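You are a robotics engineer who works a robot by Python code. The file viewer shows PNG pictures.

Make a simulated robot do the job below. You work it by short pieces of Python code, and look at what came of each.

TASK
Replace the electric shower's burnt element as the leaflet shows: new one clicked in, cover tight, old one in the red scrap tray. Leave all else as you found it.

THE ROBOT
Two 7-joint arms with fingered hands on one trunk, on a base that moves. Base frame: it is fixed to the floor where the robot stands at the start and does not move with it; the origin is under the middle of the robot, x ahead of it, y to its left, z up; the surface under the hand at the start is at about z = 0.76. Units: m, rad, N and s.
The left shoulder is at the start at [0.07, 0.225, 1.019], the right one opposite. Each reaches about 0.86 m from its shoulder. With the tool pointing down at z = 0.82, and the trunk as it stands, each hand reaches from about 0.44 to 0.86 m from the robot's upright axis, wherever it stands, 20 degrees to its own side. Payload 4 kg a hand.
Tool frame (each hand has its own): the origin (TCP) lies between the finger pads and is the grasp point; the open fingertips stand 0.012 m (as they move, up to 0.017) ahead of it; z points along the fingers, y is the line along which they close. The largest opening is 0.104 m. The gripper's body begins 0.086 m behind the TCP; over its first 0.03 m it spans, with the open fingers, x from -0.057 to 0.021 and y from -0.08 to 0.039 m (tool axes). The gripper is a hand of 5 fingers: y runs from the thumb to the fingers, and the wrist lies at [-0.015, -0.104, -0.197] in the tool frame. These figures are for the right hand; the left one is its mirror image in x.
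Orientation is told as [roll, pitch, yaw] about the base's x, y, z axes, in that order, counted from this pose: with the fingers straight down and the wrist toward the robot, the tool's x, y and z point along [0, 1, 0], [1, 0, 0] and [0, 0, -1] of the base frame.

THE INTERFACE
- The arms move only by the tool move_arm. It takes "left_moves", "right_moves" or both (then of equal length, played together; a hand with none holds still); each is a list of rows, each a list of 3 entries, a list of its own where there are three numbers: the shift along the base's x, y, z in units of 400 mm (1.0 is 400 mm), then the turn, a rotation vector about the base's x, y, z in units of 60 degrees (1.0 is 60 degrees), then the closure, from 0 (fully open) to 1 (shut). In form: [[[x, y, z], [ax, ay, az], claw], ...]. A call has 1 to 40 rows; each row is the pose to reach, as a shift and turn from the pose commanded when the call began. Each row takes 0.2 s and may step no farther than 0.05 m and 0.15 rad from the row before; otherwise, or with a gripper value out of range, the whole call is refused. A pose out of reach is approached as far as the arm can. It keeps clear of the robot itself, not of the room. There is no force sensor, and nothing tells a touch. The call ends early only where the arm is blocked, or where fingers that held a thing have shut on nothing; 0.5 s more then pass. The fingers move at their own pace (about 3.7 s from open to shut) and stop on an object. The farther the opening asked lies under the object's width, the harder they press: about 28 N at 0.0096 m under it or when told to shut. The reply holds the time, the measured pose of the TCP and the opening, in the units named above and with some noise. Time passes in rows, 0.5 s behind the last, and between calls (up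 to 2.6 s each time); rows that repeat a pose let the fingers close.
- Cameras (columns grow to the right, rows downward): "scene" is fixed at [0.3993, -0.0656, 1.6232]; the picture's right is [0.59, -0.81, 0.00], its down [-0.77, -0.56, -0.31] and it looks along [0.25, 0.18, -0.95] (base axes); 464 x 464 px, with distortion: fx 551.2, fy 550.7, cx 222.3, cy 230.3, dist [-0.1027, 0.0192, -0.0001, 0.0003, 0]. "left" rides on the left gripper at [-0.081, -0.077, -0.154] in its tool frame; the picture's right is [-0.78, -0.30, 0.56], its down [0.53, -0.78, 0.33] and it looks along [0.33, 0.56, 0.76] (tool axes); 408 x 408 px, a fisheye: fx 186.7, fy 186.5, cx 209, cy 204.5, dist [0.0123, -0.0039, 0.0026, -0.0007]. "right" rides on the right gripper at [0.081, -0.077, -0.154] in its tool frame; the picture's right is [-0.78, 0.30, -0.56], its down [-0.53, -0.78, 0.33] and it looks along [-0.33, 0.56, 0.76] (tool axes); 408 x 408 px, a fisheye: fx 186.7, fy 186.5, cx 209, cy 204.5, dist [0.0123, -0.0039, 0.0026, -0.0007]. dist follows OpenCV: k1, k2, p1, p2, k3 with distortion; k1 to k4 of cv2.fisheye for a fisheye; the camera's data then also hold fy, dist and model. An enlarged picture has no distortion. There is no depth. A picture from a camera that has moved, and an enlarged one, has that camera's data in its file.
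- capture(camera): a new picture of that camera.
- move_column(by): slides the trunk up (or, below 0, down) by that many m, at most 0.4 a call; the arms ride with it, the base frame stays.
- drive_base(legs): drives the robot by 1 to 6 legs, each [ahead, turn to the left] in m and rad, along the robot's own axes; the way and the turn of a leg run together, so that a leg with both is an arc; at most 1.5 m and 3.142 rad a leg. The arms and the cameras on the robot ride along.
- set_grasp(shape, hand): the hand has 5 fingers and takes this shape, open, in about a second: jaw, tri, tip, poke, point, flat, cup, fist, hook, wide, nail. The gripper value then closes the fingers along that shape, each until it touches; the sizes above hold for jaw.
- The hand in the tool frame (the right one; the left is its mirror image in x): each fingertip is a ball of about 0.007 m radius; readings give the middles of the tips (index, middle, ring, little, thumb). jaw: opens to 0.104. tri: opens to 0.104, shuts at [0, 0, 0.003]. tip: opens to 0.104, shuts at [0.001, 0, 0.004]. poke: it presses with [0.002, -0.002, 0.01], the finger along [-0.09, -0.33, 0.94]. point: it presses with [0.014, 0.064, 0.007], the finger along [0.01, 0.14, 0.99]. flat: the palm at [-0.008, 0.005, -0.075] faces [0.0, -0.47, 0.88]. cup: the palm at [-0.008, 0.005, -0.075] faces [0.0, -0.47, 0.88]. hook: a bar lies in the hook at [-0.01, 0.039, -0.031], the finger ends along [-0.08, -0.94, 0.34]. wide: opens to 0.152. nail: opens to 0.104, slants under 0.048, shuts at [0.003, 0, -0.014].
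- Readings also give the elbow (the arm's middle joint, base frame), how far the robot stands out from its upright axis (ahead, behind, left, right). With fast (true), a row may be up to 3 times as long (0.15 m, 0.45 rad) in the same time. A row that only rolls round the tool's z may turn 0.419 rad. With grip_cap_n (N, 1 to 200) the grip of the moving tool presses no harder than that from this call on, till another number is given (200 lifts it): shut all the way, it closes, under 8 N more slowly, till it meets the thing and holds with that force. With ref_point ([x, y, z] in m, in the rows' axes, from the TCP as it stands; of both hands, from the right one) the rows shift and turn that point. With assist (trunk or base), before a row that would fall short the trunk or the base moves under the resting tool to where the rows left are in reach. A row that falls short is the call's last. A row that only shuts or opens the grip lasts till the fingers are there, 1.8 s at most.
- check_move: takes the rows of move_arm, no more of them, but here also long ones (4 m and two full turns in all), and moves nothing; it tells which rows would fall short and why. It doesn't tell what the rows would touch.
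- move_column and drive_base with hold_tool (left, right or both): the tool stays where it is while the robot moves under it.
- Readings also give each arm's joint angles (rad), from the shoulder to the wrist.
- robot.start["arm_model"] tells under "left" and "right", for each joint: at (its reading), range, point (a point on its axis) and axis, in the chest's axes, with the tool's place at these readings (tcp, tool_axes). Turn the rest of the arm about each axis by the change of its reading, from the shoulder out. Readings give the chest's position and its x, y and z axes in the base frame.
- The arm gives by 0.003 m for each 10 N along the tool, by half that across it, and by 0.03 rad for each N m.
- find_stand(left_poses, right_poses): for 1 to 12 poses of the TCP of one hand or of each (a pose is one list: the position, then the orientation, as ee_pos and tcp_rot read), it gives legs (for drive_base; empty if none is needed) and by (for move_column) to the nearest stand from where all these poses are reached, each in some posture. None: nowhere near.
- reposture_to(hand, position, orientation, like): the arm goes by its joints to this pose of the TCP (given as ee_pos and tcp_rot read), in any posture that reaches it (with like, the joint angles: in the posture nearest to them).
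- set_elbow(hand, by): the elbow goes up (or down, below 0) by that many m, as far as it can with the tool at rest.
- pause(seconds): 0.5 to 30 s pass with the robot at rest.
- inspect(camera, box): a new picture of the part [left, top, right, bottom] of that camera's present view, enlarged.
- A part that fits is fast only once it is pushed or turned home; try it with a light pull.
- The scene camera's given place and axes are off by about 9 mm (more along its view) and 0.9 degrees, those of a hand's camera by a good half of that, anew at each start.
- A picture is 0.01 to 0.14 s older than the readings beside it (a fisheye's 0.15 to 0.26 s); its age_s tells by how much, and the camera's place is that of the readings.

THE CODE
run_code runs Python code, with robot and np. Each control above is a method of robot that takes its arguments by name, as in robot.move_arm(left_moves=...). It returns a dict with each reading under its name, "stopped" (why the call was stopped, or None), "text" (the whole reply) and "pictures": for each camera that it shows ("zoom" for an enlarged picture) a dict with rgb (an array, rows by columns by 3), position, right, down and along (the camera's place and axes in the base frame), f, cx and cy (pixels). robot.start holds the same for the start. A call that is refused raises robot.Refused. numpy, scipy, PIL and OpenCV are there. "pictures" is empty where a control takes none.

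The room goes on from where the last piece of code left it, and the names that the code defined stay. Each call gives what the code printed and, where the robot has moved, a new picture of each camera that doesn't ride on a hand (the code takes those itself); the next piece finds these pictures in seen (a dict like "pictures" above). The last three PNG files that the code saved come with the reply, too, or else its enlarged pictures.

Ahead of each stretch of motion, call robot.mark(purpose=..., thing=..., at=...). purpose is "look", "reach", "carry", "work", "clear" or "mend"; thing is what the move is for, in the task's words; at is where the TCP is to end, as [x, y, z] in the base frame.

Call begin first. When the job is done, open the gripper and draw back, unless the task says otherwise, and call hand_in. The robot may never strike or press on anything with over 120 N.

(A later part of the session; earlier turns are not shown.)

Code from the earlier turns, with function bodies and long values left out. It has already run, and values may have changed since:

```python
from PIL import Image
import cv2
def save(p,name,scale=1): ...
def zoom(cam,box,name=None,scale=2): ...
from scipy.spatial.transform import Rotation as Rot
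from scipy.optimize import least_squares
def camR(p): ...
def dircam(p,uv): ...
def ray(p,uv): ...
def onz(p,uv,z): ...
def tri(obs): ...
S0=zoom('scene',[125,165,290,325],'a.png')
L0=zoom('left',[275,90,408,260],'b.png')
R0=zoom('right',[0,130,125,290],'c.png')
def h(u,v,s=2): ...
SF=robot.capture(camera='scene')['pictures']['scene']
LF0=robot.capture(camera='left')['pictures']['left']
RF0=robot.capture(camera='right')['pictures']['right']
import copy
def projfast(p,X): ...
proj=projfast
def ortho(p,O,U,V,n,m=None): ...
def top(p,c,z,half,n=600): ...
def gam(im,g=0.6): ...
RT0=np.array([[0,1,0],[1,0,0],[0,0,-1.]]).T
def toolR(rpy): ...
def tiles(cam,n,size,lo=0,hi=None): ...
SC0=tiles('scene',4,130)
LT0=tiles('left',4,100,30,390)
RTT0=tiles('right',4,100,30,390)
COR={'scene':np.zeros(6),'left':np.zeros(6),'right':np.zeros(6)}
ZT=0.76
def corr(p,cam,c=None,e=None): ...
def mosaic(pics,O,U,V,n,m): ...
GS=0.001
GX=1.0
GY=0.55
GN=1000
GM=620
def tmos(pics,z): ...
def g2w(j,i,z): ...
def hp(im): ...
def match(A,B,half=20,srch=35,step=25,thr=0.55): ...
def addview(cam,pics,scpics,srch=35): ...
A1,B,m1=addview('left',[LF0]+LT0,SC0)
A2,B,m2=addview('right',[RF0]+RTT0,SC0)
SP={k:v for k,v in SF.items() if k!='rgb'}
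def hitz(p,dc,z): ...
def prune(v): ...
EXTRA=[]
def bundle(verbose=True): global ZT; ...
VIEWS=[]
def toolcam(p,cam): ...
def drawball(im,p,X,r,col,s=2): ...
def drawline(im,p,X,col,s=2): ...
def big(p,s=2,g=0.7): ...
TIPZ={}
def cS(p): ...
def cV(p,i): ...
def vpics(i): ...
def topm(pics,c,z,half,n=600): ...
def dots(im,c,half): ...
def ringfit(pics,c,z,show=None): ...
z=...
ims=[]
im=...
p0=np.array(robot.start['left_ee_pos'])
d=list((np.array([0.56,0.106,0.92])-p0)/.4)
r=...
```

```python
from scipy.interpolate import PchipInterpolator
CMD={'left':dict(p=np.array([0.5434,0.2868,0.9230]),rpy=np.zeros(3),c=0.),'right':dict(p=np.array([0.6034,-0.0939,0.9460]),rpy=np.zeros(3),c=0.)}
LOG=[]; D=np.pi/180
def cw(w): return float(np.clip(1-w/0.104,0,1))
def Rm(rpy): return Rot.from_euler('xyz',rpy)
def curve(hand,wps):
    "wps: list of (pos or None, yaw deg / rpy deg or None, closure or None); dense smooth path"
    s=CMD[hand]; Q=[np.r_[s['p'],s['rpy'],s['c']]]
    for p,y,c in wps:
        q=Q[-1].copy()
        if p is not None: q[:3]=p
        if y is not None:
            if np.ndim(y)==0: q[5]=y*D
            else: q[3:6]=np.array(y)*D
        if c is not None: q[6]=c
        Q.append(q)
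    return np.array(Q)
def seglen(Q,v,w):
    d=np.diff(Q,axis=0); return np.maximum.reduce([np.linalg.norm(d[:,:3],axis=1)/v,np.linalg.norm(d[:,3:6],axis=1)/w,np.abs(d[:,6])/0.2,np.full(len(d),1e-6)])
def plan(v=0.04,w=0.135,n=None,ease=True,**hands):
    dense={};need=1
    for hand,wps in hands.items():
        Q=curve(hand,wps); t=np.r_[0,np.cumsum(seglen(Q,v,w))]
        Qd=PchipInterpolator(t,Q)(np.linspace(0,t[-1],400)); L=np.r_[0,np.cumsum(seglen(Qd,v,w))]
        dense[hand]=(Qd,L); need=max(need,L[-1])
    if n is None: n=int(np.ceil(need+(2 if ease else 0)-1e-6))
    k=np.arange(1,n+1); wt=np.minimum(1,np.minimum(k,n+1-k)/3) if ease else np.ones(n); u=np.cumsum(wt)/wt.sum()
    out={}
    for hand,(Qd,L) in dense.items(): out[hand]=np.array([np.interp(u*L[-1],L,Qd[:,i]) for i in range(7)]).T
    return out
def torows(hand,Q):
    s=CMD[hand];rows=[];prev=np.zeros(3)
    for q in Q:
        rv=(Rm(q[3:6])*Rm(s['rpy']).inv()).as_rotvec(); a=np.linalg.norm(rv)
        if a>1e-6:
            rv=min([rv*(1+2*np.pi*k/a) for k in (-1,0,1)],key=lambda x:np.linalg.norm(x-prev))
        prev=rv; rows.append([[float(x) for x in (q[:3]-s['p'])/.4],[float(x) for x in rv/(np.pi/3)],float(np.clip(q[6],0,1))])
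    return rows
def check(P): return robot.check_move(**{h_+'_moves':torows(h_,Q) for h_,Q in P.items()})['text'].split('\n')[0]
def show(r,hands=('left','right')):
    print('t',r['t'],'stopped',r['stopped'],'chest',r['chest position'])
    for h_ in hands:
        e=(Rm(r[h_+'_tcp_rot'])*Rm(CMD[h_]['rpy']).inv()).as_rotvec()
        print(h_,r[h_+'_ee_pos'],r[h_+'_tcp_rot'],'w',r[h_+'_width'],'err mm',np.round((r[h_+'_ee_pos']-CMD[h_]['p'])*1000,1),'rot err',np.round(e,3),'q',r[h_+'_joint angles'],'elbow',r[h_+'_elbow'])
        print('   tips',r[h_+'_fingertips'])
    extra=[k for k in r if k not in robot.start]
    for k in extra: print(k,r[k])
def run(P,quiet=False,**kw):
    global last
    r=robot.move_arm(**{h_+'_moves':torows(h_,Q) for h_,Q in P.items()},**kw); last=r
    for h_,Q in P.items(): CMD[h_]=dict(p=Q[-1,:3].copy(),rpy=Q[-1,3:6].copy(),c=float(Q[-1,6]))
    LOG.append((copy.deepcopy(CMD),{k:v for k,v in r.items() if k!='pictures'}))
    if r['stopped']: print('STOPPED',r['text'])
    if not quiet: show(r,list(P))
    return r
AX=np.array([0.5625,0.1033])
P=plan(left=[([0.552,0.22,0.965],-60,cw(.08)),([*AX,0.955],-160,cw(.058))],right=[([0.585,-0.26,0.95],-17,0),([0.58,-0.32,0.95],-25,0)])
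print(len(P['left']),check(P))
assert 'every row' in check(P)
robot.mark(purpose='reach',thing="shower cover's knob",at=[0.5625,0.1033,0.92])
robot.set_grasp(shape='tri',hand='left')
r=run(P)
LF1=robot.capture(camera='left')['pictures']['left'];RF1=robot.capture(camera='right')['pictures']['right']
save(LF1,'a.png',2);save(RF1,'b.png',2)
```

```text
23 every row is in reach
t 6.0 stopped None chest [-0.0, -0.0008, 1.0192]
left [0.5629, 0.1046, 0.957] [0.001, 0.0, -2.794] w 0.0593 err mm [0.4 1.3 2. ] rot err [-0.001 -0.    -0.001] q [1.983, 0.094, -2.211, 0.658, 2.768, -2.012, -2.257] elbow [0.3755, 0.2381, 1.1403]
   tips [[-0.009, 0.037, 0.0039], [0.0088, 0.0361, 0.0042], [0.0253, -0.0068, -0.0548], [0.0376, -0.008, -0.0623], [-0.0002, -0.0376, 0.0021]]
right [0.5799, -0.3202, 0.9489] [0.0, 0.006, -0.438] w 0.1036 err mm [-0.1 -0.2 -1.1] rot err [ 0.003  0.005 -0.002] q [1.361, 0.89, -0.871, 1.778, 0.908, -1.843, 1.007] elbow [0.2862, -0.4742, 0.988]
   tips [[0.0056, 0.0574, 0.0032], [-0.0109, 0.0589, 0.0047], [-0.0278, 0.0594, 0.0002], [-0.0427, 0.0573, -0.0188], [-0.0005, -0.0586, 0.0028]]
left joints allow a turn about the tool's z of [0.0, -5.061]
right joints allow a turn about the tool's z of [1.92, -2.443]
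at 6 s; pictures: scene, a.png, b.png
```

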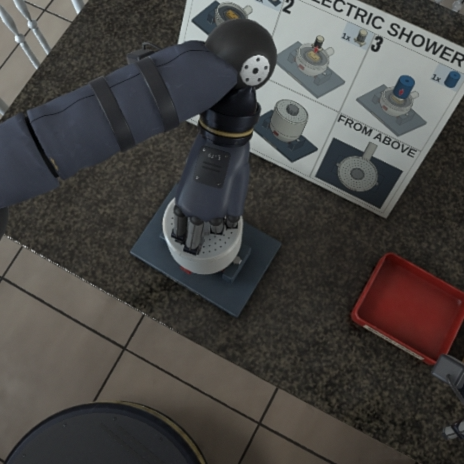

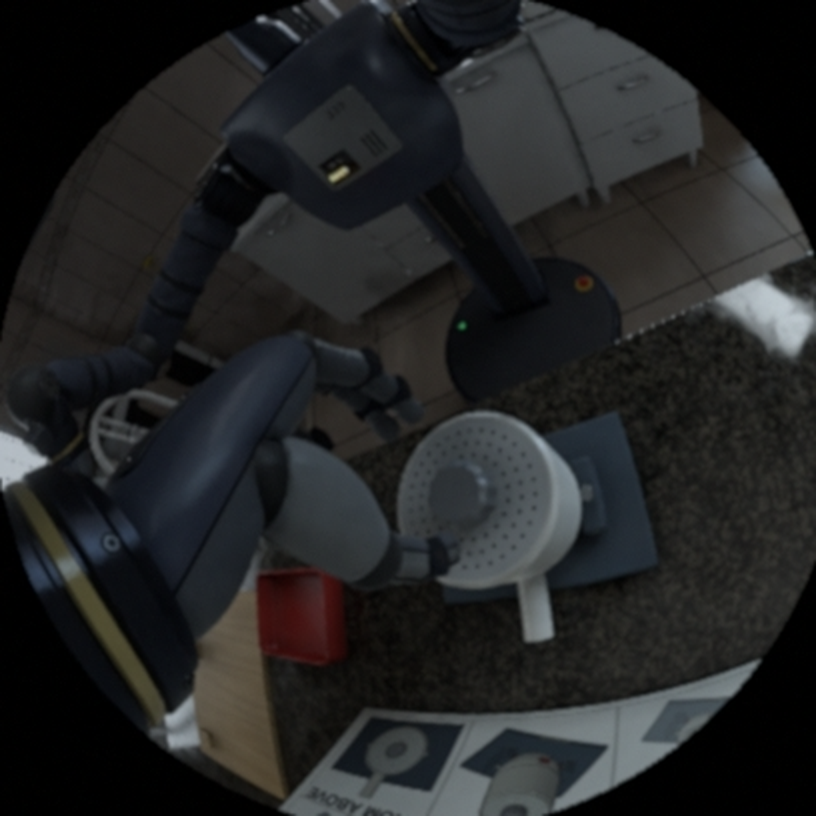

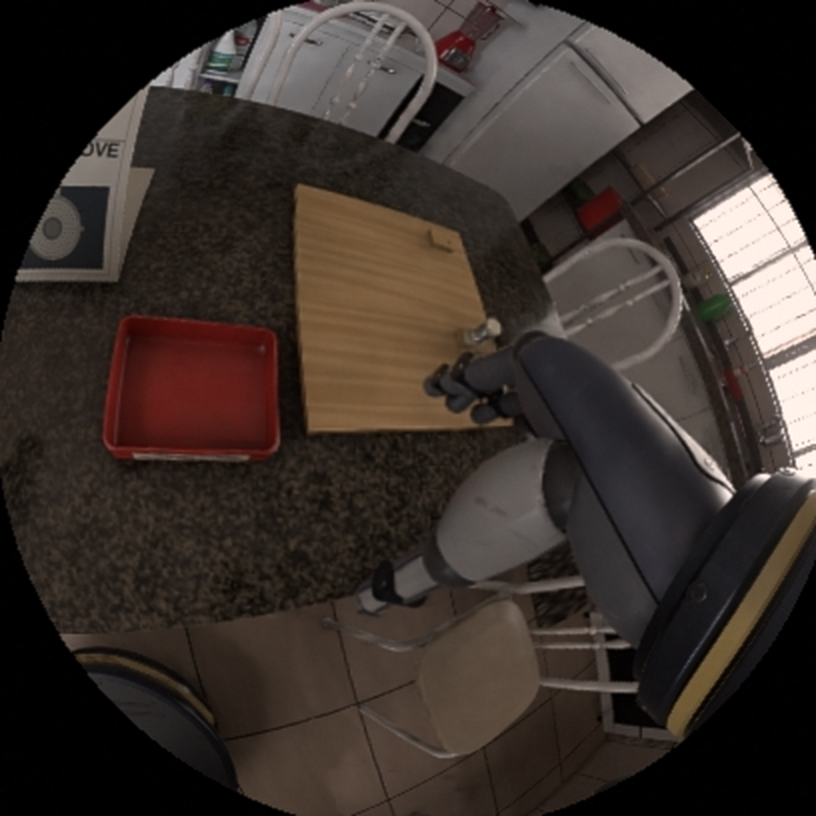

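```python
SC1=tiles('scene',4,130)
LT1=tiles('left',4,100,30,390); RTT1=tiles('right',4,100,30,390)
addview('left',[LF1]+LT1,SC0,15); addview('right',[RF1]+RTT1,SC1,15)
print([prune(v) for v in VIEWS[2:]]); bundle()
for z in (.904,.907):
    print(z,*[ringfit(p,AX,z) for p in ([cS(S0)],vpics(0),vpics(1),vpics(2))],sep='\n   ')
ZN=zoom('right',[205,135,275,200],'a.png'); zoom('right',[185,90,255,155],'b.png'); ZK=zoom('left',[180,185,290,295],'c.png')
print(onz(cV(RF1,3),[h(470,342),h(440,243),h(297,184),h(457,232),h(307,431)],.775))
```

```text
left view 2 matches 113 median shift [-0.003  -0.0011  0.    ]
right view 3 matches 94 median shift [-0.0004 -0.0034  0.    ]
[np.int64(108), np.int64(94)]
scene [-0.0043 -0.0054  0.0084 -0.0193 -0.0131 -0.0265] +- [0.0015 0.0016 0.0038 0.0016 0.0017 0.003 ]
left [-0.0003 -0.0002  0.006  -0.0001 -0.0027 -0.0041] +- [0.0016 0.0011 0.0022 0.0023 0.0019 0.0027]
right [ 0.0016 -0.0005  0.0063  0.0036 -0.0015  0.0037] +- [0.002  0.0014 0.0023 0.0023 0.0021 0.0027]
ZT 0.7648710733172317 0.0029968578019318216 rms mm [0.2, 0.16, 0.19, 0.16]
[[ 0.     -0.0001 -0.0002  0.0005 -0.0003 -0.003 ]
 [ 0.0004  0.0004 -0.0005 -0.0004  0.0006 -0.    ]
 [ 0.     -0.0001  0.0002  0.0005  0.0002  0.0033]
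 [-0.0005 -0.0003  0.0004  0.0003 -0.0011 -0.    ]]
0.904
   (array([0.5648, 0.1049, 0.995 ]), 78, 6.464306855486048e-05)
   (array([0.5653, 0.1035, 1.0024]), 72, 7.357116544930326e-05)
   (array([0.5647, 0.1057, 1.0022]), 55, 0.00010730211997300204)
   (array([0.5644, 0.1039, 1.0007]), 64, 0.00011269526611609044)
0.907
   (array([0.5642, 0.1042, 0.9908]), 78, 6.408649581590149e-05)
   (array([0.5636, 0.1053, 0.9846]), 72, 7.213783179920427e-05)
   (array([0.5642, 0.1037, 0.9865]), 55, 0.00010683858864205205)
   (array([0.565 , 0.1053, 0.9857]), 64, 0.00011014724899959971)
[[ 0.8201 -0.5419  0.775 ]
 [ 1.0044 -0.51    0.775 ]
 [ 1.0106 -0.264   0.775 ]
 [ 1.0587 -0.5541  0.775 ]
 [ 0.6585 -0.3161  0.775 ]]
at 6 s; pictures: a.png, b.png, c.png
```

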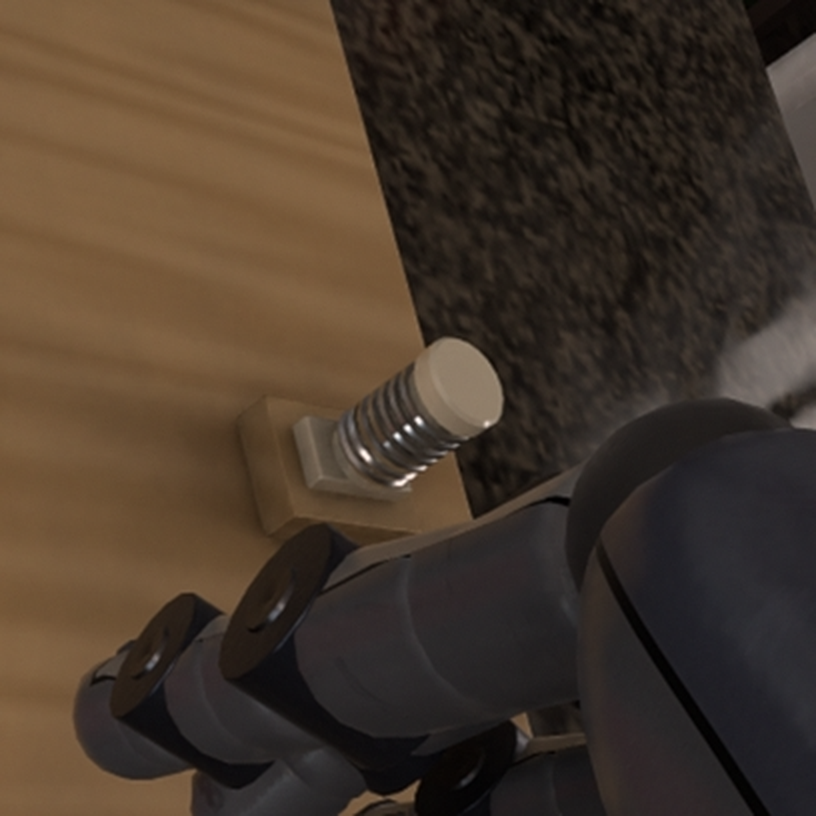

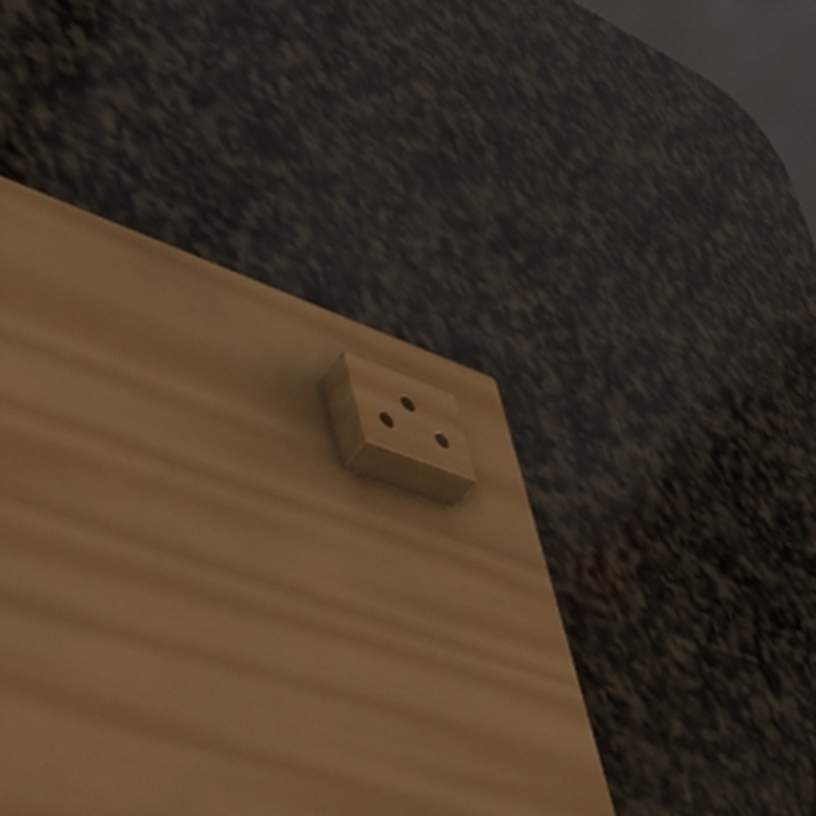

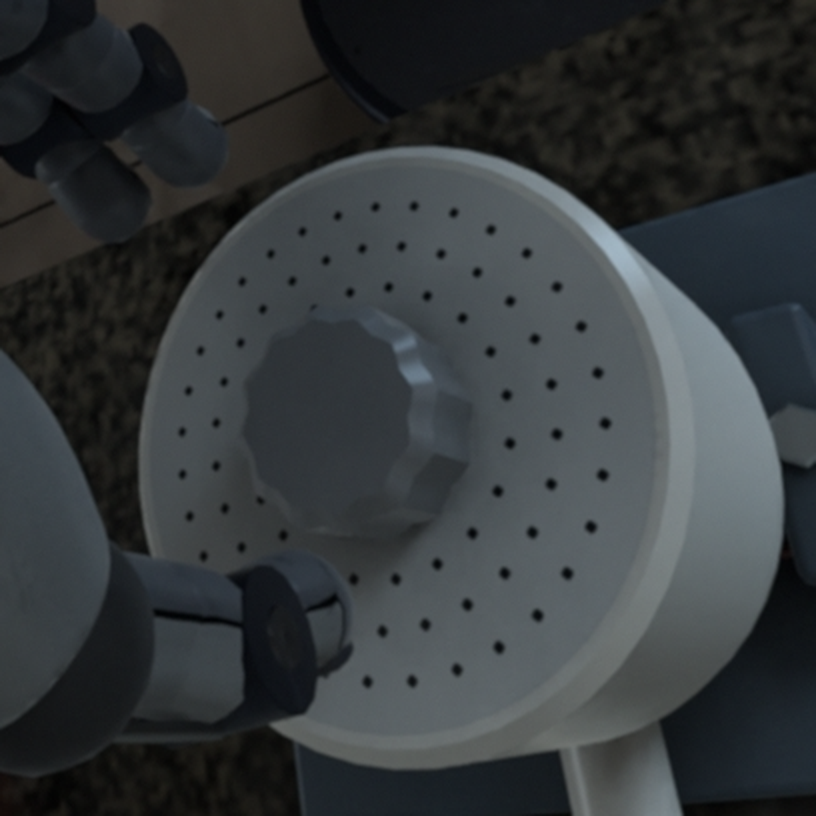

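```python
def ringobs(pics,c,z):
    x,n,sd=ringfit(pics,c,z); p=pics[0]; X=np.array([x[0],x[1],z]); 
    return ((X-p['position'])/x[2])@camR(p)   # ring centre in the camera frame, for nominal ring size
RING={'scene':ringobs([cS(S0)],AX,.904),**{i:ringobs(vpics(i),AX,.904) for i in (0,1,2)}}
def getp(k,C,E): return corr(SP,'scene',C['scene']) if k=='scene' else corr(VIEWS[k]['p'],VIEWS[k]['cam'],C[VIEWS[k]['cam']],E[k])
def ringres(C,zt,E,ret=False):
    A=[];b=[]
    for k,xc in RING.items():
        p=getp(k,C,E); d=camR(p)@xc; u=d/np.linalg.norm(d)
        W=(np.eye(3)-np.outer(u,u))/.0002+np.outer(u,u)/(.002*np.linalg.norm(d))
        A.append(W@np.c_[np.eye(3),-d]);b.append(W@p['position'])
    A=np.vstack(A);b=np.concatenate(b);x=np.linalg.lstsq(A,b,rcond=None)[0]
    return x if ret else A@x-b
EXTRA=[ringres]; bundle(); Es=lambda:[v['e'] for v in VIEWS]
print(ringres(COR,ZT,Es(),True),ringres(COR,ZT,Es()))
def tcp_from(p,cam):
    t=toolcam(p,cam); R=camR(p)@camR(t).T; return p['position']-R@t['position'],Rot.from_matrix(R@RT0.T).as_euler('xyz')
for v in VIEWS: print(v['cam'],*tcp_from(v['p'],v['cam']))
print(last['robot x, y, heading'],last['chest axes'])
im=big(ZK);p=cV(ZK,2);X=ringres(COR,ZT,Es(),True)[:3]
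def circ(c,z,r): t=np.linspace(0,2*np.pi,60); return np.c_[c[0]+r*np.cos(t),c[1]+r*np.sin(t),np.full(60,z)]
for dz,r_ in ((0,.042),(0,.019),(.015,.019),(.018,.016),(-.003,.054),(-.075,.054)): drawline(im,p,circ(X,X[2]+dz,r_),(255,0,0))
Image.fromarray(im).save('a.png')
```

```text
scene [-0.0041 -0.0056  0.0085 -0.0197 -0.0133 -0.0264] +- [0.0014 0.0014 0.0038 0.0013 0.0015 0.003 ]
left [-0.0004 -0.0003  0.0061 -0.0003 -0.0023 -0.004 ] +- [0.0016 0.0011 0.0022 0.0022 0.0018 0.0027]
right [ 0.0016 -0.0005  0.0064  0.0034 -0.0016  0.0037] +- [0.002  0.0014 0.0023 0.0023 0.0021 0.0027]
ZT 0.7647894095045961 0.0029923163674349306 rms mm [0.2, 0.16, 0.19, 0.16]
[[ 0.     -0.0001 -0.0002  0.0005 -0.0003 -0.003 ]
 [ 0.0004  0.0004 -0.0005 -0.0004  0.0006 -0.    ]
 [ 0.     -0.0001  0.0002  0.0005  0.0001  0.0033]
 [-0.0005 -0.0003  0.0004  0.0003 -0.0011  0.    ]]
[0.5645 0.1045 0.9055 0.9931] [-0.0733 -0.044   0.1217  0.2362  0.3326 -0.0282  0.2911 -0.053  -0.3406 -0.4513 -0.1343  0.2984]
left [0.5429 0.2857 0.9232] [ 0.0003  0.0009 -0.0008]
right [ 0.6038 -0.0947  0.9461] [ 0.0002 -0.0009 -0.0007]
left [0.5626 0.103  0.955 ] [ 0.002  -0.0013 -2.7931]
right [ 0.5803 -0.3189  0.9492] [-0.0009  0.0059 -0.4382]
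[-0.0011, 0.0023, 0.003] [[1.0, 0.0001, -0.0003], [-0.0001, 1.0, -0.0002], [0.0003, 0.0002, 1.0]]
at 6 s; pictures: a.png
```

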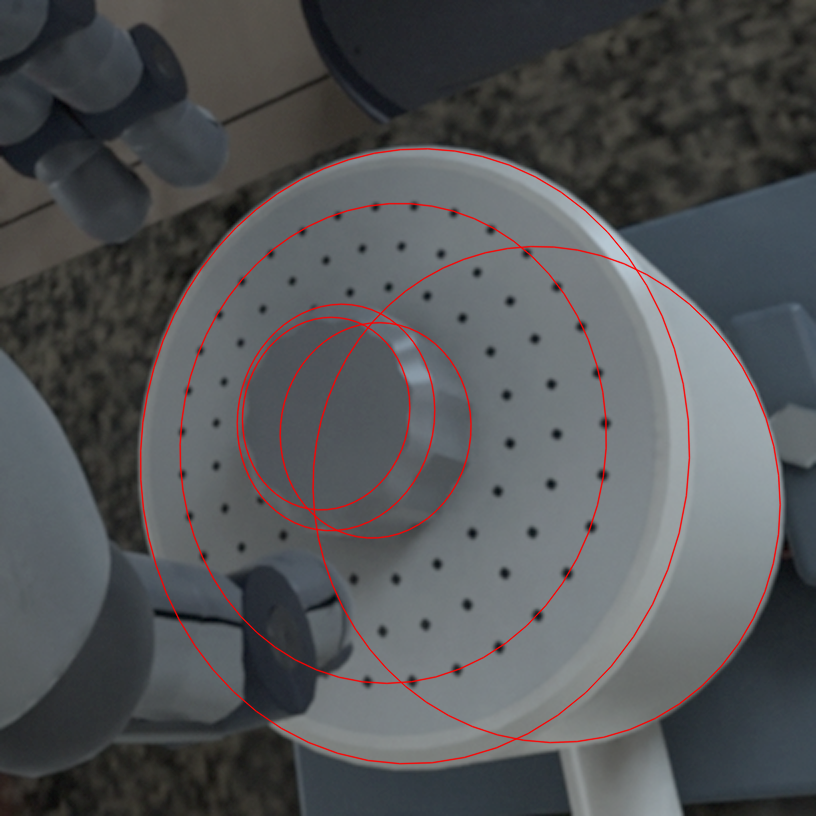

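```python
def tipview(cam,tips,ks=(0,4),half=30):
    F=robot.capture(camera=cam)['pictures'][cam]; ims=[];zs=[]
    for k in ks:
        uv=proj(toolcam(F,cam),tips[k])[0]; z=zoom(cam,[uv[0]-half,uv[1]-half,uv[0]+half,uv[1]+half]); zs.append(z)
        im=big(z,g=.6)
        for t in tips: drawball(im,corr(toolcam(z,cam),cam),t,.007,(0,255,0))
        ims.append(im)
    return np.hstack(ims),zs
tipsL1=np.array(last['left_fingertips'])
im,zL1=tipview('left',tipsL1); Image.fromarray(im).save('a.png')
tipsR1=np.array([[0.0057, 0.058, 0.0031], [-0.011, 0.059, 0.004], [-0.028, 0.0598, 0.0], [-0.043, 0.057, -0.019], [0, -0.0593, 0.0022]])
im,zR1=tipview('right',tipsR1); Image.fromarray(im).save('b.png')
z=zoom('scene',[160,185,250,275]);im=big(z)
for t in tipsL1:
    X=CMD['left']['p']+toolR(CMD['left']['rpy'])@t
    drawball(im,cS(z),X,.007,(0,255,0))
Image.fromarray(im).save('c.png')
```

```text
at 6 s; pictures: a.png, b.png, c.png
```

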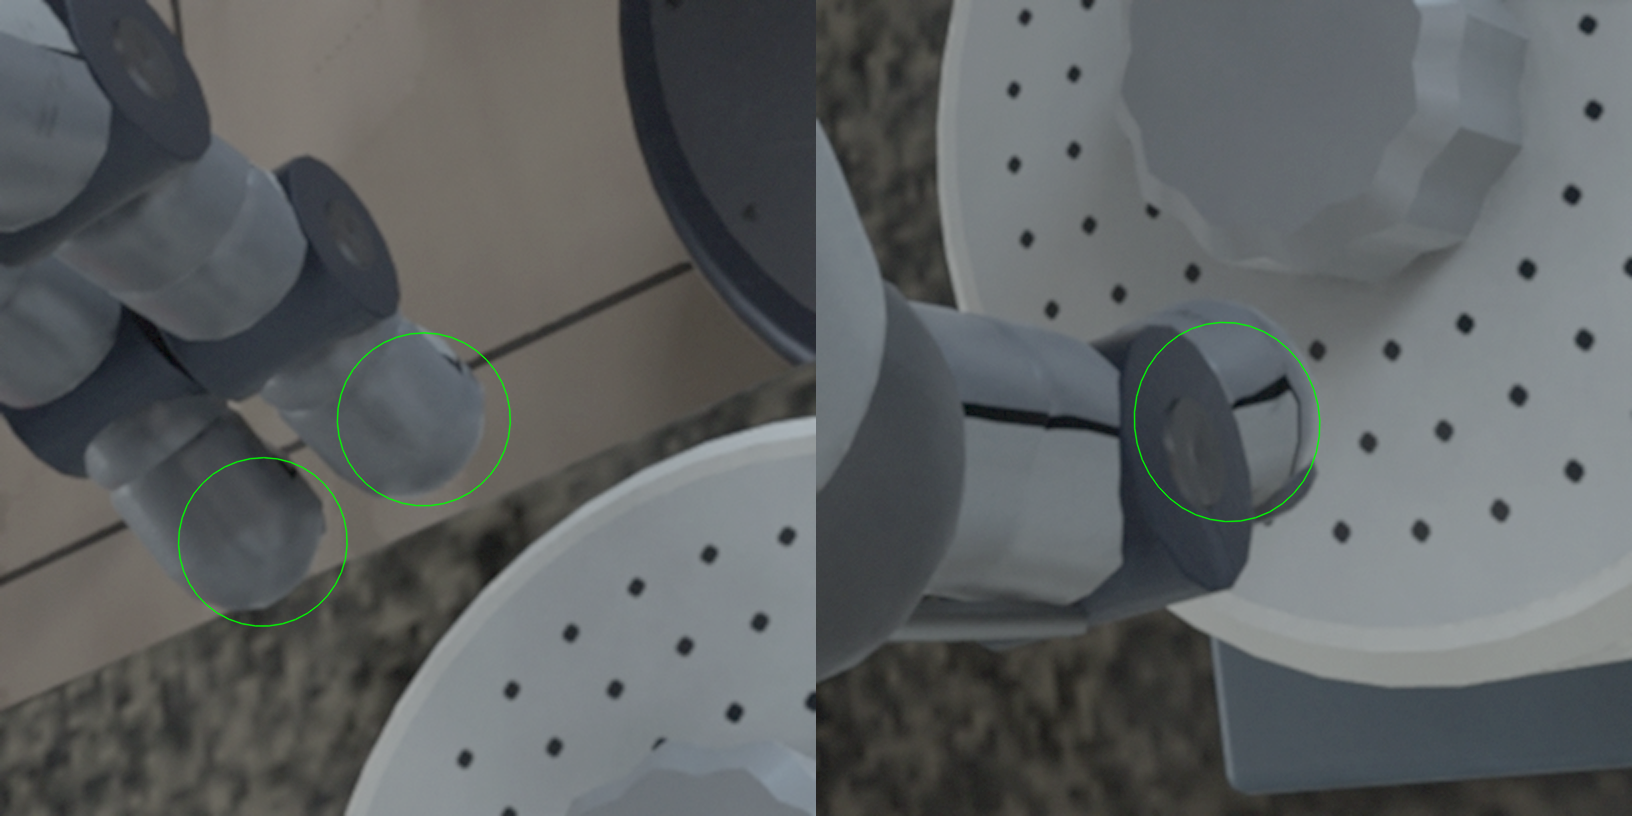

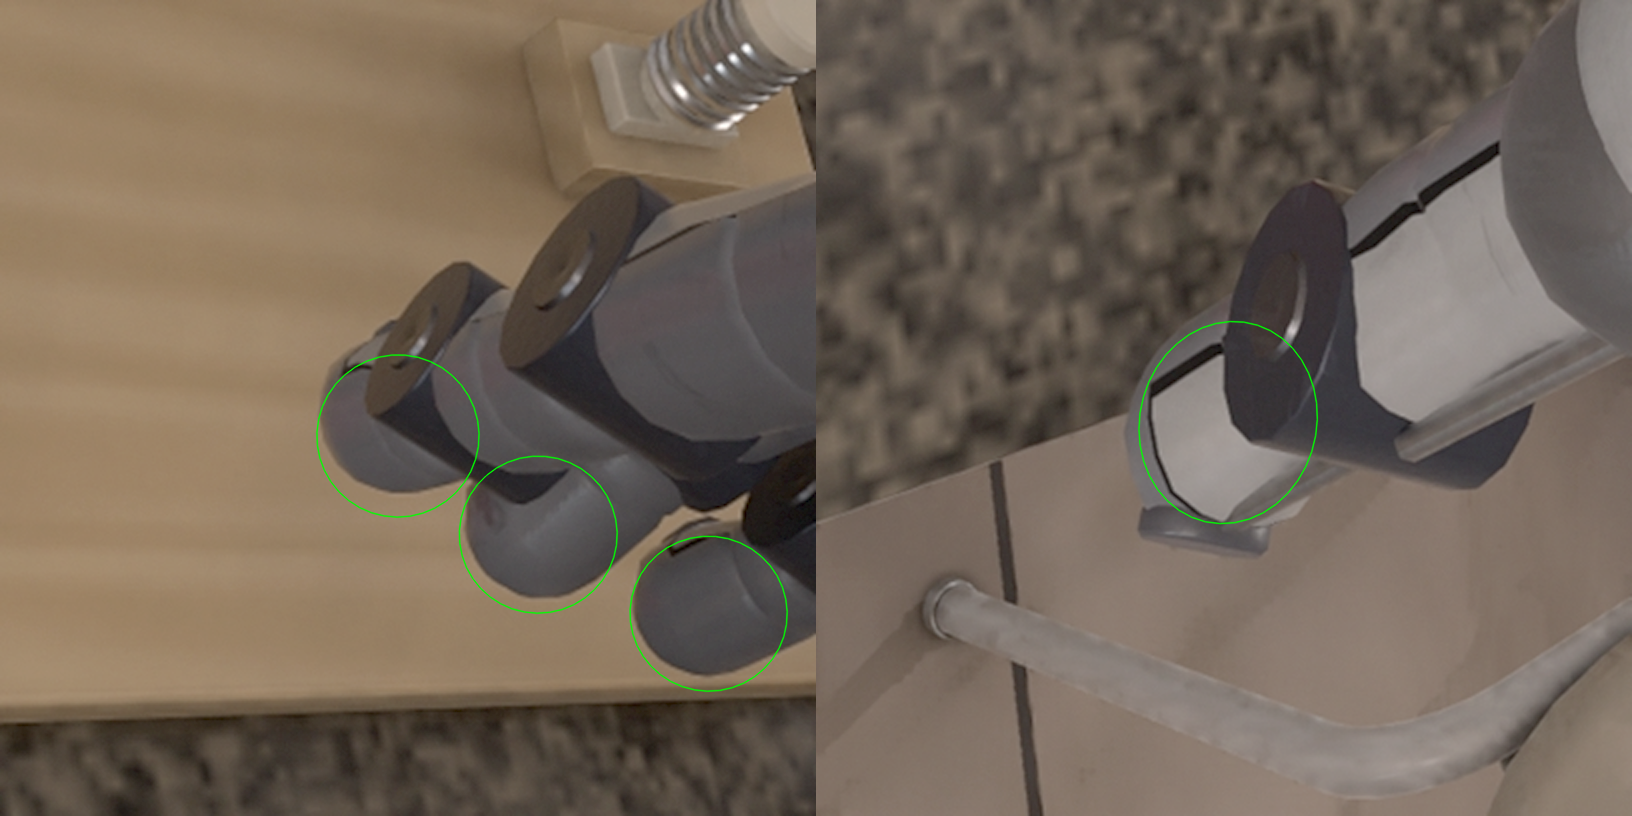

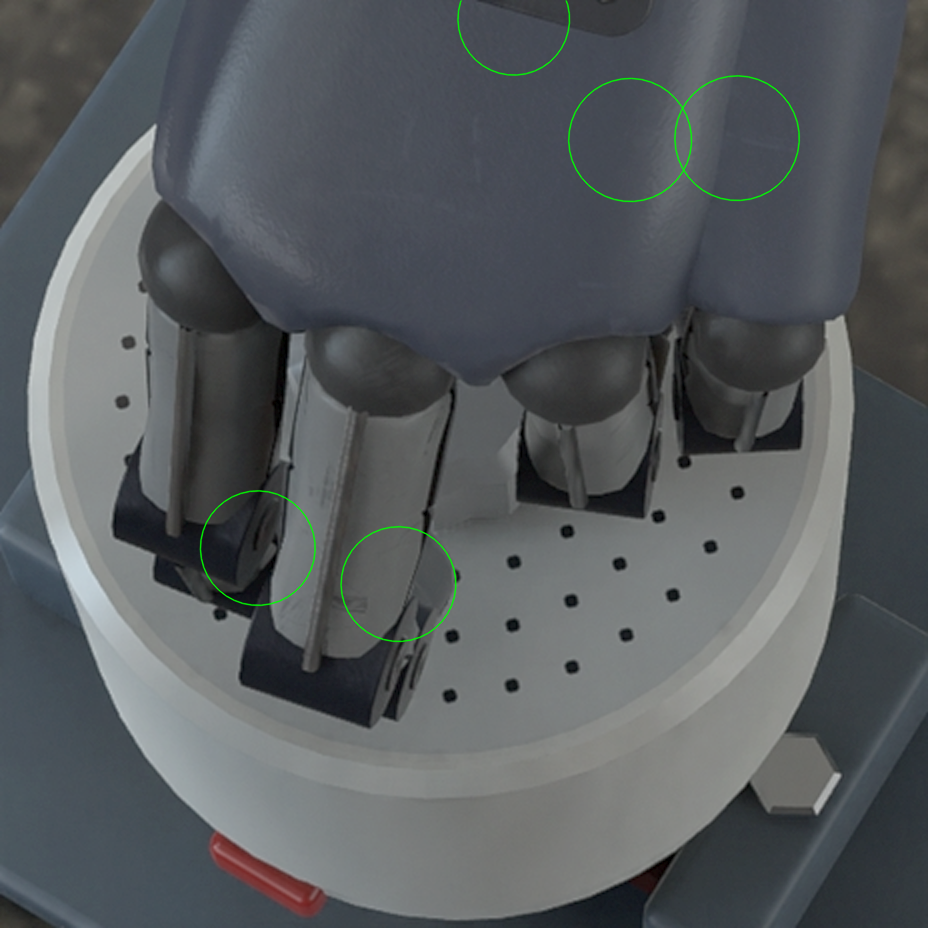

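```python
AX=np.array([0.5644,0.1044]); 
def knobpose(yaw,z,off=(0,0.0008)):
    o=toolR([0,0,yaw*D])@np.array([off[0],off[1],0]); return np.array([AX[0]-o[0],AX[1]-o[1],z])
def cat(*Ps): return {k:np.vstack([P[k] for P in Ps]) for k in Ps[0]}
def hold(P,c,n=1): return {k:np.vstack([Q]+[np.r_[Q[-1,:6],c]]*n) for k,Q in P.items()}
P=hold(plan(v=.02,left=[(knobpose(-160,.9175),None,None)]),1.0,2)
print(check(P)); assert 'every row' in check(P)
robot.mark(purpose='reach',thing="shower cover's knob",at=list(map(float,P['left'][-1,:3])))
r=run(P)
def cov():
    z=zoom('left',[170,165,300,295]); p=corr(toolcam(z,'left'),'left')
    # express in a frame like the base at yaw 0, origin TCP
    q=dict(p); q['position']=RT0@p['position']
    for k in ('right','down','along'): q[k]=RT0@p[k]
    return z,q
z,q=cov(); save(z,'a.png',2); KZ=[q]
print([ (zz,ringfit([q],(0,0),zz)) for zz in (-.012,)])
```

```text
every row is in reach
t 9.3 stopped None chest [-0.0001, -0.0011, 1.0187]
left [0.5645, 0.1045, 0.916] [-0.001, 0.0, -2.793] w 0.0274 err mm [-0.7 -0.2 -1.5] rot err [ 0.001  0.    -0.   ] q [1.876, 0.15, -2.016, 0.716, 2.573, -1.969, -2.201] elbow [0.386, 0.2561, 1.1088]
   tips [[-0.0087, 0.0223, 0.0039], [0.0087, 0.0209, 0.0038], [0.0245, -0.0072, -0.0618], [0.0358, -0.0069, -0.0656], [-0.0001, -0.0223, 0.0024]]
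left joints allow a turn about the tool's z of [0.175, -2.094]
[(-0.012, (array([ 0.0008, -0.0007,  0.9943]), 48, 7.265994879338988e-05))]
at 9 s; pictures: scene, a.png
```

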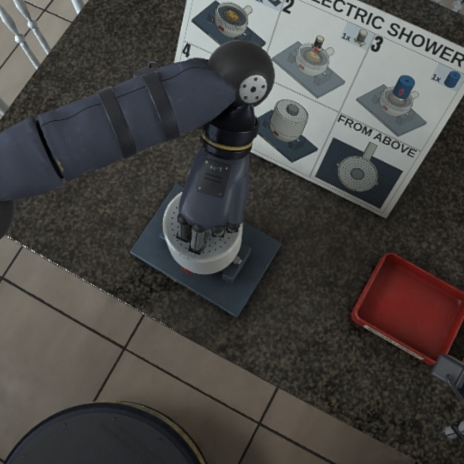

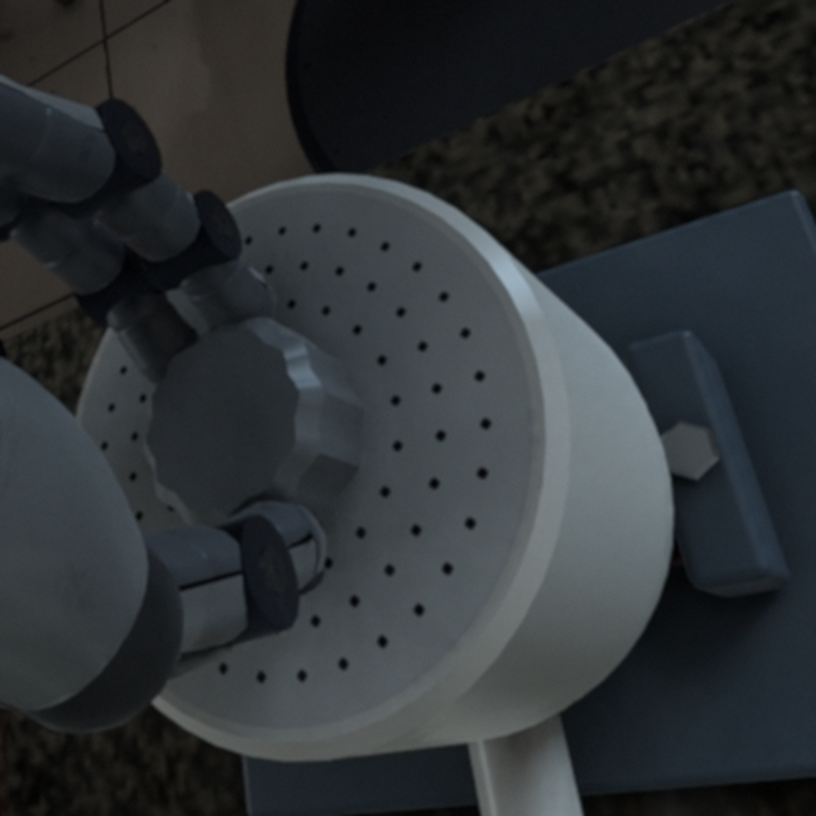

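```python
def turn(y1,dz,step=7.5,ease=True,c=None):
    s=CMD['left']; y0=s['rpy'][2]/D; z0=s['p'][2]; n=int(np.ceil(abs(y1-y0)/step))+(2 if ease else 0)
    k=np.arange(1,n+1); wt=np.minimum(1,np.minimum(k,n+1-k)/3) if ease else np.ones(n); u=np.cumsum(wt)/wt.sum()
    return {'left':np.array([np.r_[knobpose(y0+(y1-y0)*a,z0+dz*a),0,0,(y0+(y1-y0)*a)*D,s['c'] if c is None else c] for a in u])}
for y1 in (-100,-40,0,60,100,120,135):
    P=turn(y1,.003*(y1+160)/360,8.2); print(y1,len(P['left']),check(P))
AM=robot.start['arm_model']
def fk(hand,q):
    m=AM[hand]; T=np.eye(4); pts=[]
    for i in range(7):
        p=np.array(m['point'][i]);a=np.array(m['axis'][i]); pts.append(T[:3,:3]@p+T[:3,3])
        R=Rot.from_rotvec(a/np.linalg.norm(a)*(q[i]-m['at'][i])).as_matrix(); S=np.eye(4);S[:3,:3]=R;S[:3,3]=p-R@p; T=T@S
    return T[:3,:3]@m['tcp']+T[:3,3],T[:3,:3]@np.array(m['tool_axes']).T,np.array(pts)
print(fk('left',last['left_joint angles']))
```

```text
-100 10 every row is in reach
-40 17 every row is in reach
0 22 every row is in reach
60 29 every row is in reach
100 34 every row is in reach
120 37 every row is in reach
135 38 every row is in reach
(array([ 0.5642,  0.1038, -0.1026]), array([[ 0.3403, -0.9403, -0.0012],
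       [-0.9403, -0.3403,  0.001 ],
       [-0.0014,  0.0008, -1.    ]]), array([[0.0698, 0.1549, 0.0001],
       [0.0698, 0.2249, 0.0001],
       [0.1632, 0.2397, 0.0295],
       [0.3862, 0.2563, 0.0908],
       [0.4821, 0.2248, 0.0985],
       [0.6677, 0.1251, 0.0946],
       [0.6366, 0.1138, 0.0507]]))
at 9 s; pictures: scene
```

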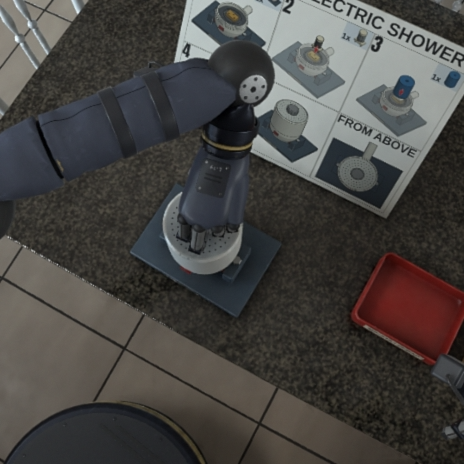

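```python
def ringphase(pics,c,z):
    x,n,sd=ringfit(pics,c,z); P=dots(topm(pics,c,z,.06),c,.06)-x[:2]; r=np.linalg.norm(P,axis=1)/x[2]; a=np.arctan2(P[:,1],P[:,0]); out=[]
    for R_,N in ((.026,20),(.034,26),(.042,32)):
        ok=np.abs(r-R_)<.0008; m=np.exp(1j*N*a[ok]).mean(); out.append(round(float(np.angle(m)/N/D),2))
    p=pics[0]; X=p['position']+(np.array([x[0],x[1],z])-p['position'])*0.9931/x[2]
    return X,out,n,round(sd,5)
print(ringphase([KZ[0]],(0,0),-.012))
P=turn(-90,.0006)
robot.mark(purpose='work',thing="shower cover (unscrew)",at=list(map(float,P['left'][-1,:3])))
r=run(P)
z,q=cov(); save(z,'a.png',2); KZ.append(q); print(ringphase([q],(0,0),-.012))
```

```text
(array([ 0.0008, -0.0008, -0.0118]), [4.51, -6.61, -2.3], 48, 7e-05)
t 12.2 stopped None chest [0.0003, 0.0009, 1.0177]
left [0.5666, 0.105, 0.9177] [0.001, -0.008, -1.567] w 0.0248 err mm [ 2.2 -0.2 -0.4] rot err [-0.008 -0.001  0.004] q [1.923, 0.618, -1.841, 1.379, 2.381, -1.152, -0.962] elbow [0.3341, 0.3997, 1.112]
   tips [[-0.0073, 0.0226, 0.0042], [0.0104, 0.0186, 0.0043], [0.025, -0.0037, -0.0654], [0.0379, -0.0061, -0.0709], [-0.0046, -0.0228, 0.0032]]
left joints allow a turn about the tool's z of [1.222, -4.014]
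(array([ 0.0005, -0.0033, -0.0123]), [8.1, -3.1, 1.32], 48, 8e-05)
at 12 s; pictures: scene, a.png
```

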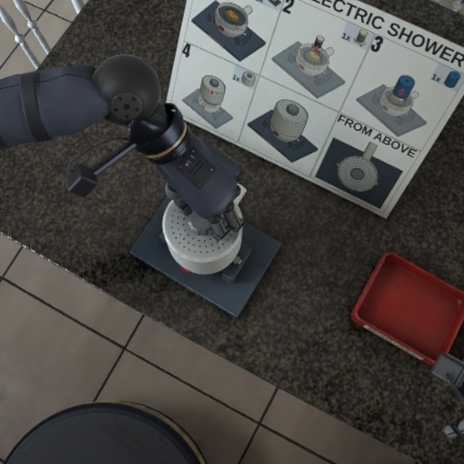

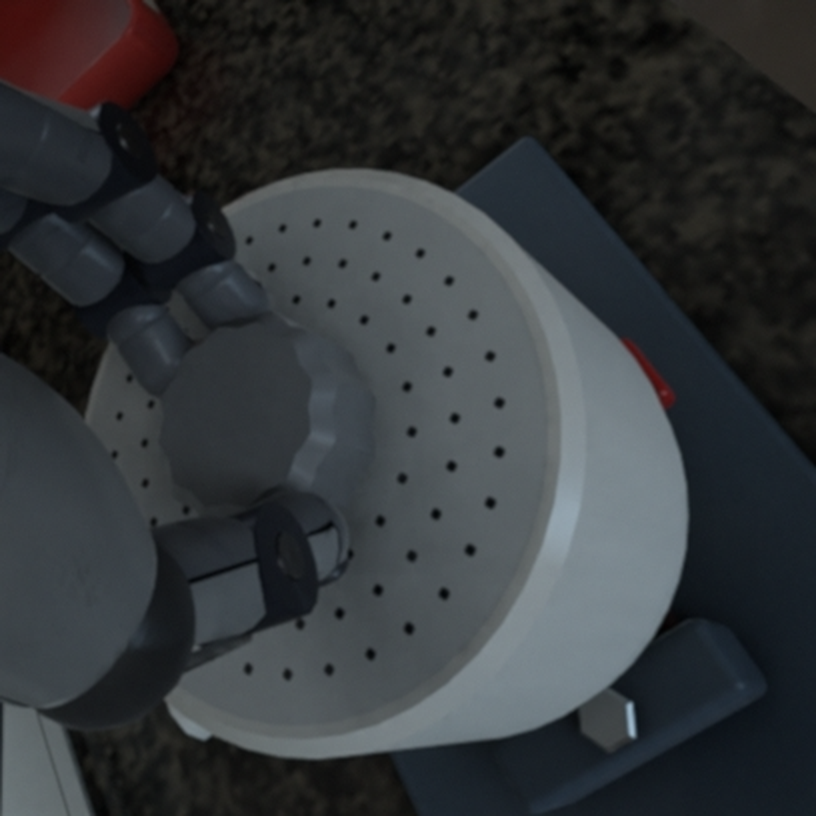

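```python
OFF=np.array([0,0.0008])
def turn(y1,dz,step=8,ease=True,off=None):
    s=CMD['left']; y0=s['rpy'][2]/D; z0=s['p'][2]; n=int(np.ceil(abs(y1-y0)/step))+(2 if ease else 0)
    o0=(toolR(s['rpy']).T@np.r_[AX-s['p'][:2],0])[:2]; o1=o0 if off is None else np.array(off)
    k=np.arange(1,n+1); wt=np.minimum(1,np.minimum(k,n+1-k)/3) if ease else np.ones(n); u=np.cumsum(wt)/wt.sum()
    return {'left':np.array([np.r_[knobpose(y0+(y1-y0)*a,z0+dz*a,o0+(o1-o0)*min(1,3*a)),0,0,(y0+(y1-y0)*a)*D,s['c']] for a in u])}
def locate(cam,scs=None,srch=12,add=False):
    "true camera pose from the counter texture; returns e and the TCP pose it implies"
    F=robot.capture(camera=cam)['pictures'][cam]; pics=[F]+tiles(cam,4,100,30,390)
    n0=len(VIEWS); addview(cam,pics,scs or SCM,srch)
    if len(VIEWS)==n0: return dict(cam=cam,pics=pics,e=np.zeros(6),p=F)
    v=VIEWS[-1]; k=prune(v)
    B=hitz(cS(SP),v['ds'],ZT)
    s=least_squares(lambda e:np.r_[((hitz(corr(v['p'],cam,None,e),v['dh'],ZT)-B)[:,:2]/.0004).ravel(),e/[.001,.001,.001,.003,.003,.003]],np.zeros(6),x_scale=.003)
    v['e']=s.x; pc=corr(v['p'],cam,None,s.x); t=corr(toolcam(v['p'],cam),cam); R=camR(pc)@camR(t).T; v['tcp']=pc['position']-R@t['position']; v['R']=R
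    print('  seen TCP',v['tcp'],'minus cmd mm',np.round((v['tcp']-CMD[cam]['p'])*1000,1),'rot err',Rot.from_matrix(R@toolR(CMD[cam]['rpy']).T).as_rotvec(),'n',k,'e',s.x)
    if not add: VIEWS.pop()
    return v
def cv_(p,v): return corr(p,v['cam'],None,v['e'])
SCM=SC0
v=locate('left'); print(ringphase([cv_(z,v)],AX,.906))
P=turn(10,.001,off=(-.002,.0006)); print(check(P))
robot.mark(purpose='work',thing="shower cover (unscrew)",at=list(map(float,P['left'][-1,:3])))
r=run(P)
z,q=cov(); save(z,'a.png',2); KZ.append(q); print(ringphase([q],(0,-.002),-.012))
v=locate('left'); print(ringphase([cv_(z,v)],AX,.906))
```

```text
left view 4 matches 112 median shift [0.002  0.0032 0.    ]
  seen TCP [0.5678 0.105  0.9181] minus cmd mm [ 3.4 -0.2  0. ] rot err [-0.0046 -0.0054 -0.0093] n 105 e [ 0.0002  0.002   0.0006  0.0038 -0.003  -0.0126]
(array([0.5644, 0.1047, 0.9063]), [7.5, 3.26, 0.78], 48, 6e-05)
every row is in reach
t 15.7 stopped None chest [0.0001, 0.001, 1.0174]
left [0.5634, 0.1068, 0.9198] [-0.001, 0.003, 0.175] w 0.0266 err mm [-0.1  0.5  0.7] rot err [-0.002  0.003  0.   ] q [2.292, 0.459, -2.171, 1.845, 1.464, -1.114, 1.539] elbow [0.3052, 0.3584, 1.2115]
   tips [[-0.0094, 0.0221, 0.0038], [0.0094, 0.02, 0.0041], [0.025, -0.0037, -0.0654], [0.0379, -0.0061, -0.0709], [0.0001, -0.0238, 0.003]]
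left joints allow a turn about the tool's z of [2.967, -2.269]
(array([ 0.0002, -0.002 , -0.0118]), [-0.23, 2.52, 4.26], 46, 0.0001)
left view 4 matches 112 median shift [0.0005 0.002  0.    ]
  seen TCP [0.5637 0.1063 0.9188] minus cmd mm [ 0.2  0.1 -0.3] rot err [-0.0006  0.0005 -0.0115] n 105 e [-0.0008  0.0023  0.0013 -0.0014 -0.0006 -0.0143]
(array([0.5642, 0.1044, 0.9068]), [-8.91, -1.99, 2.34], 46, 0.0001)
at 16 s; pictures: scene, a.png
```

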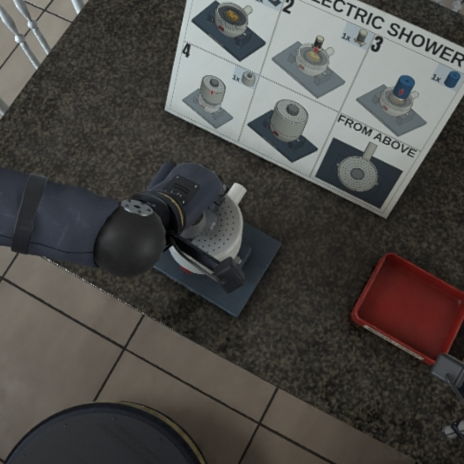

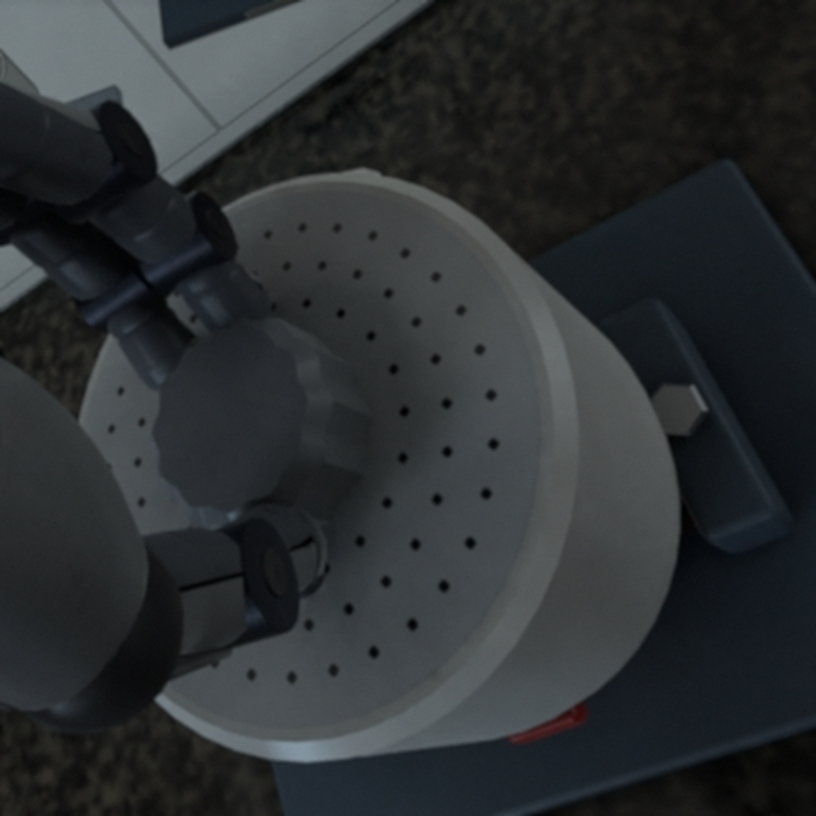

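```python
z,q=cov(); print(z['age_s'],ringphase([q],(0,-.002),-.012))
v=locate('left'); print(ringphase([cv_(z,v)],AX,.906))
print(robot.capture(camera='left')['text'])
print(ringphase([cS(S0)],AX,.906))
```

```text
0.221 (array([ 0.0002, -0.002 , -0.0118]), [-0.24, 2.52, 4.26], 46, 0.0001)
left view 4 matches 112 median shift [0.0005 0.0021 0.    ]
  seen TCP [0.5637 0.1063 0.9187] minus cmd mm [ 0.2  0.1 -0.4] rot err [-0.0005  0.0004 -0.0115] n 106 e [-0.0008  0.0023  0.0013 -0.0014 -0.0006 -0.0142]
(array([0.5642, 0.1044, 0.9069]), [-8.92, -2.1, 2.34], 47, 0.0001)
taken
(array([0.5646, 0.1046, 0.9053]), [6.18, -0.74, -5.07], 78, 6e-05)
at 16 s; pictures: 237_zoom.png, 238_zoom.png, 239_zoom.png
```

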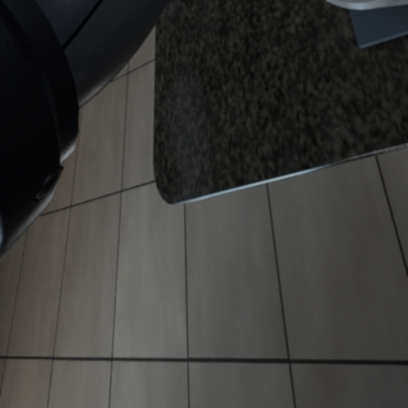

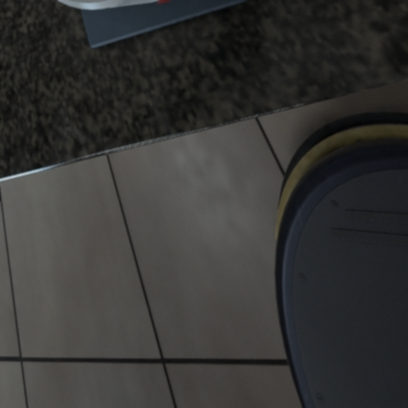

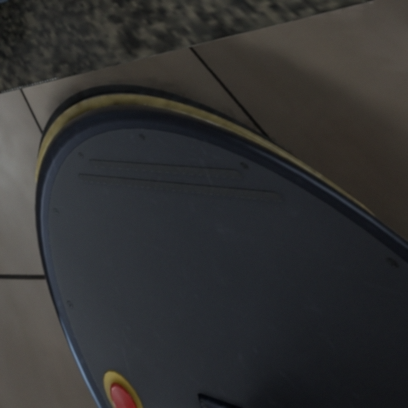

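```python
P=turn(130,.001,off=(-.0015,.0005))
q=P['left'][-1].copy(); Q=P['left']; Q[-2,2]+=.0005;Q[-1,2]+=.0015; q[2]+=.003; P['left']=np.vstack([Q,q]); print(check(P)); assert 'every row' in check(P)
robot.mark(purpose='work',thing="shower cover (unscrew)",at=list(map(float,P['left'][-1,:3])))
r=run(P)
z,q=cov(); save(z,'a.png',2); KZ.append(q); print(ringphase([q],(0,-.002),-.012))
v=locate('left'); print(ringphase([cv_(z,v)],AX,.908))
zoom('right',[0,150,60,300],'b.png')
```

```text
every row is in reach
t 19.8 stopped None chest [-0.0002, 0.0012, 1.0186]
left [0.5634, 0.1031, 0.9207] [-0.003, -0.004, 2.273] w 0.0258 err mm [-0.2  0.  -2.4] rot err [0.005 0.    0.004] q [2.065, -0.07, -2.354, 0.88, 2.33, -2.004, 2.897] elbow [0.3652, 0.1883, 1.1617]
   tips [[-0.0065, 0.0227, 0.004], [0.0104, 0.0198, 0.0033], [0.025, -0.0037, -0.0654], [0.0379, -0.0061, -0.0709], [-0.0006, -0.0233, 0.0027]]
left joints allow a turn about the tool's z of [5.061, -0.175]
(array([ 0.0008, -0.002 , -0.0122]), [3.11, 5.85, -3.65], 45, 6e-05)
left view 4 matches 132 median shift [ 0.0013 -0.0003  0.    ]
  seen TCP [0.5635 0.1026 0.9202] minus cmd mm [-0.  -0.4 -2.9] rot err [ 0.0013  0.0007 -0.0031] n 131 e [ 0.0006 -0.0002  0.0014 -0.002   0.0002 -0.0057]
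(array([0.5645, 0.1045, 0.9081]), [6.95, -2.76, 2.45], 45, 7e-05)
at 20 s; pictures: scene, a.png, b.png
```

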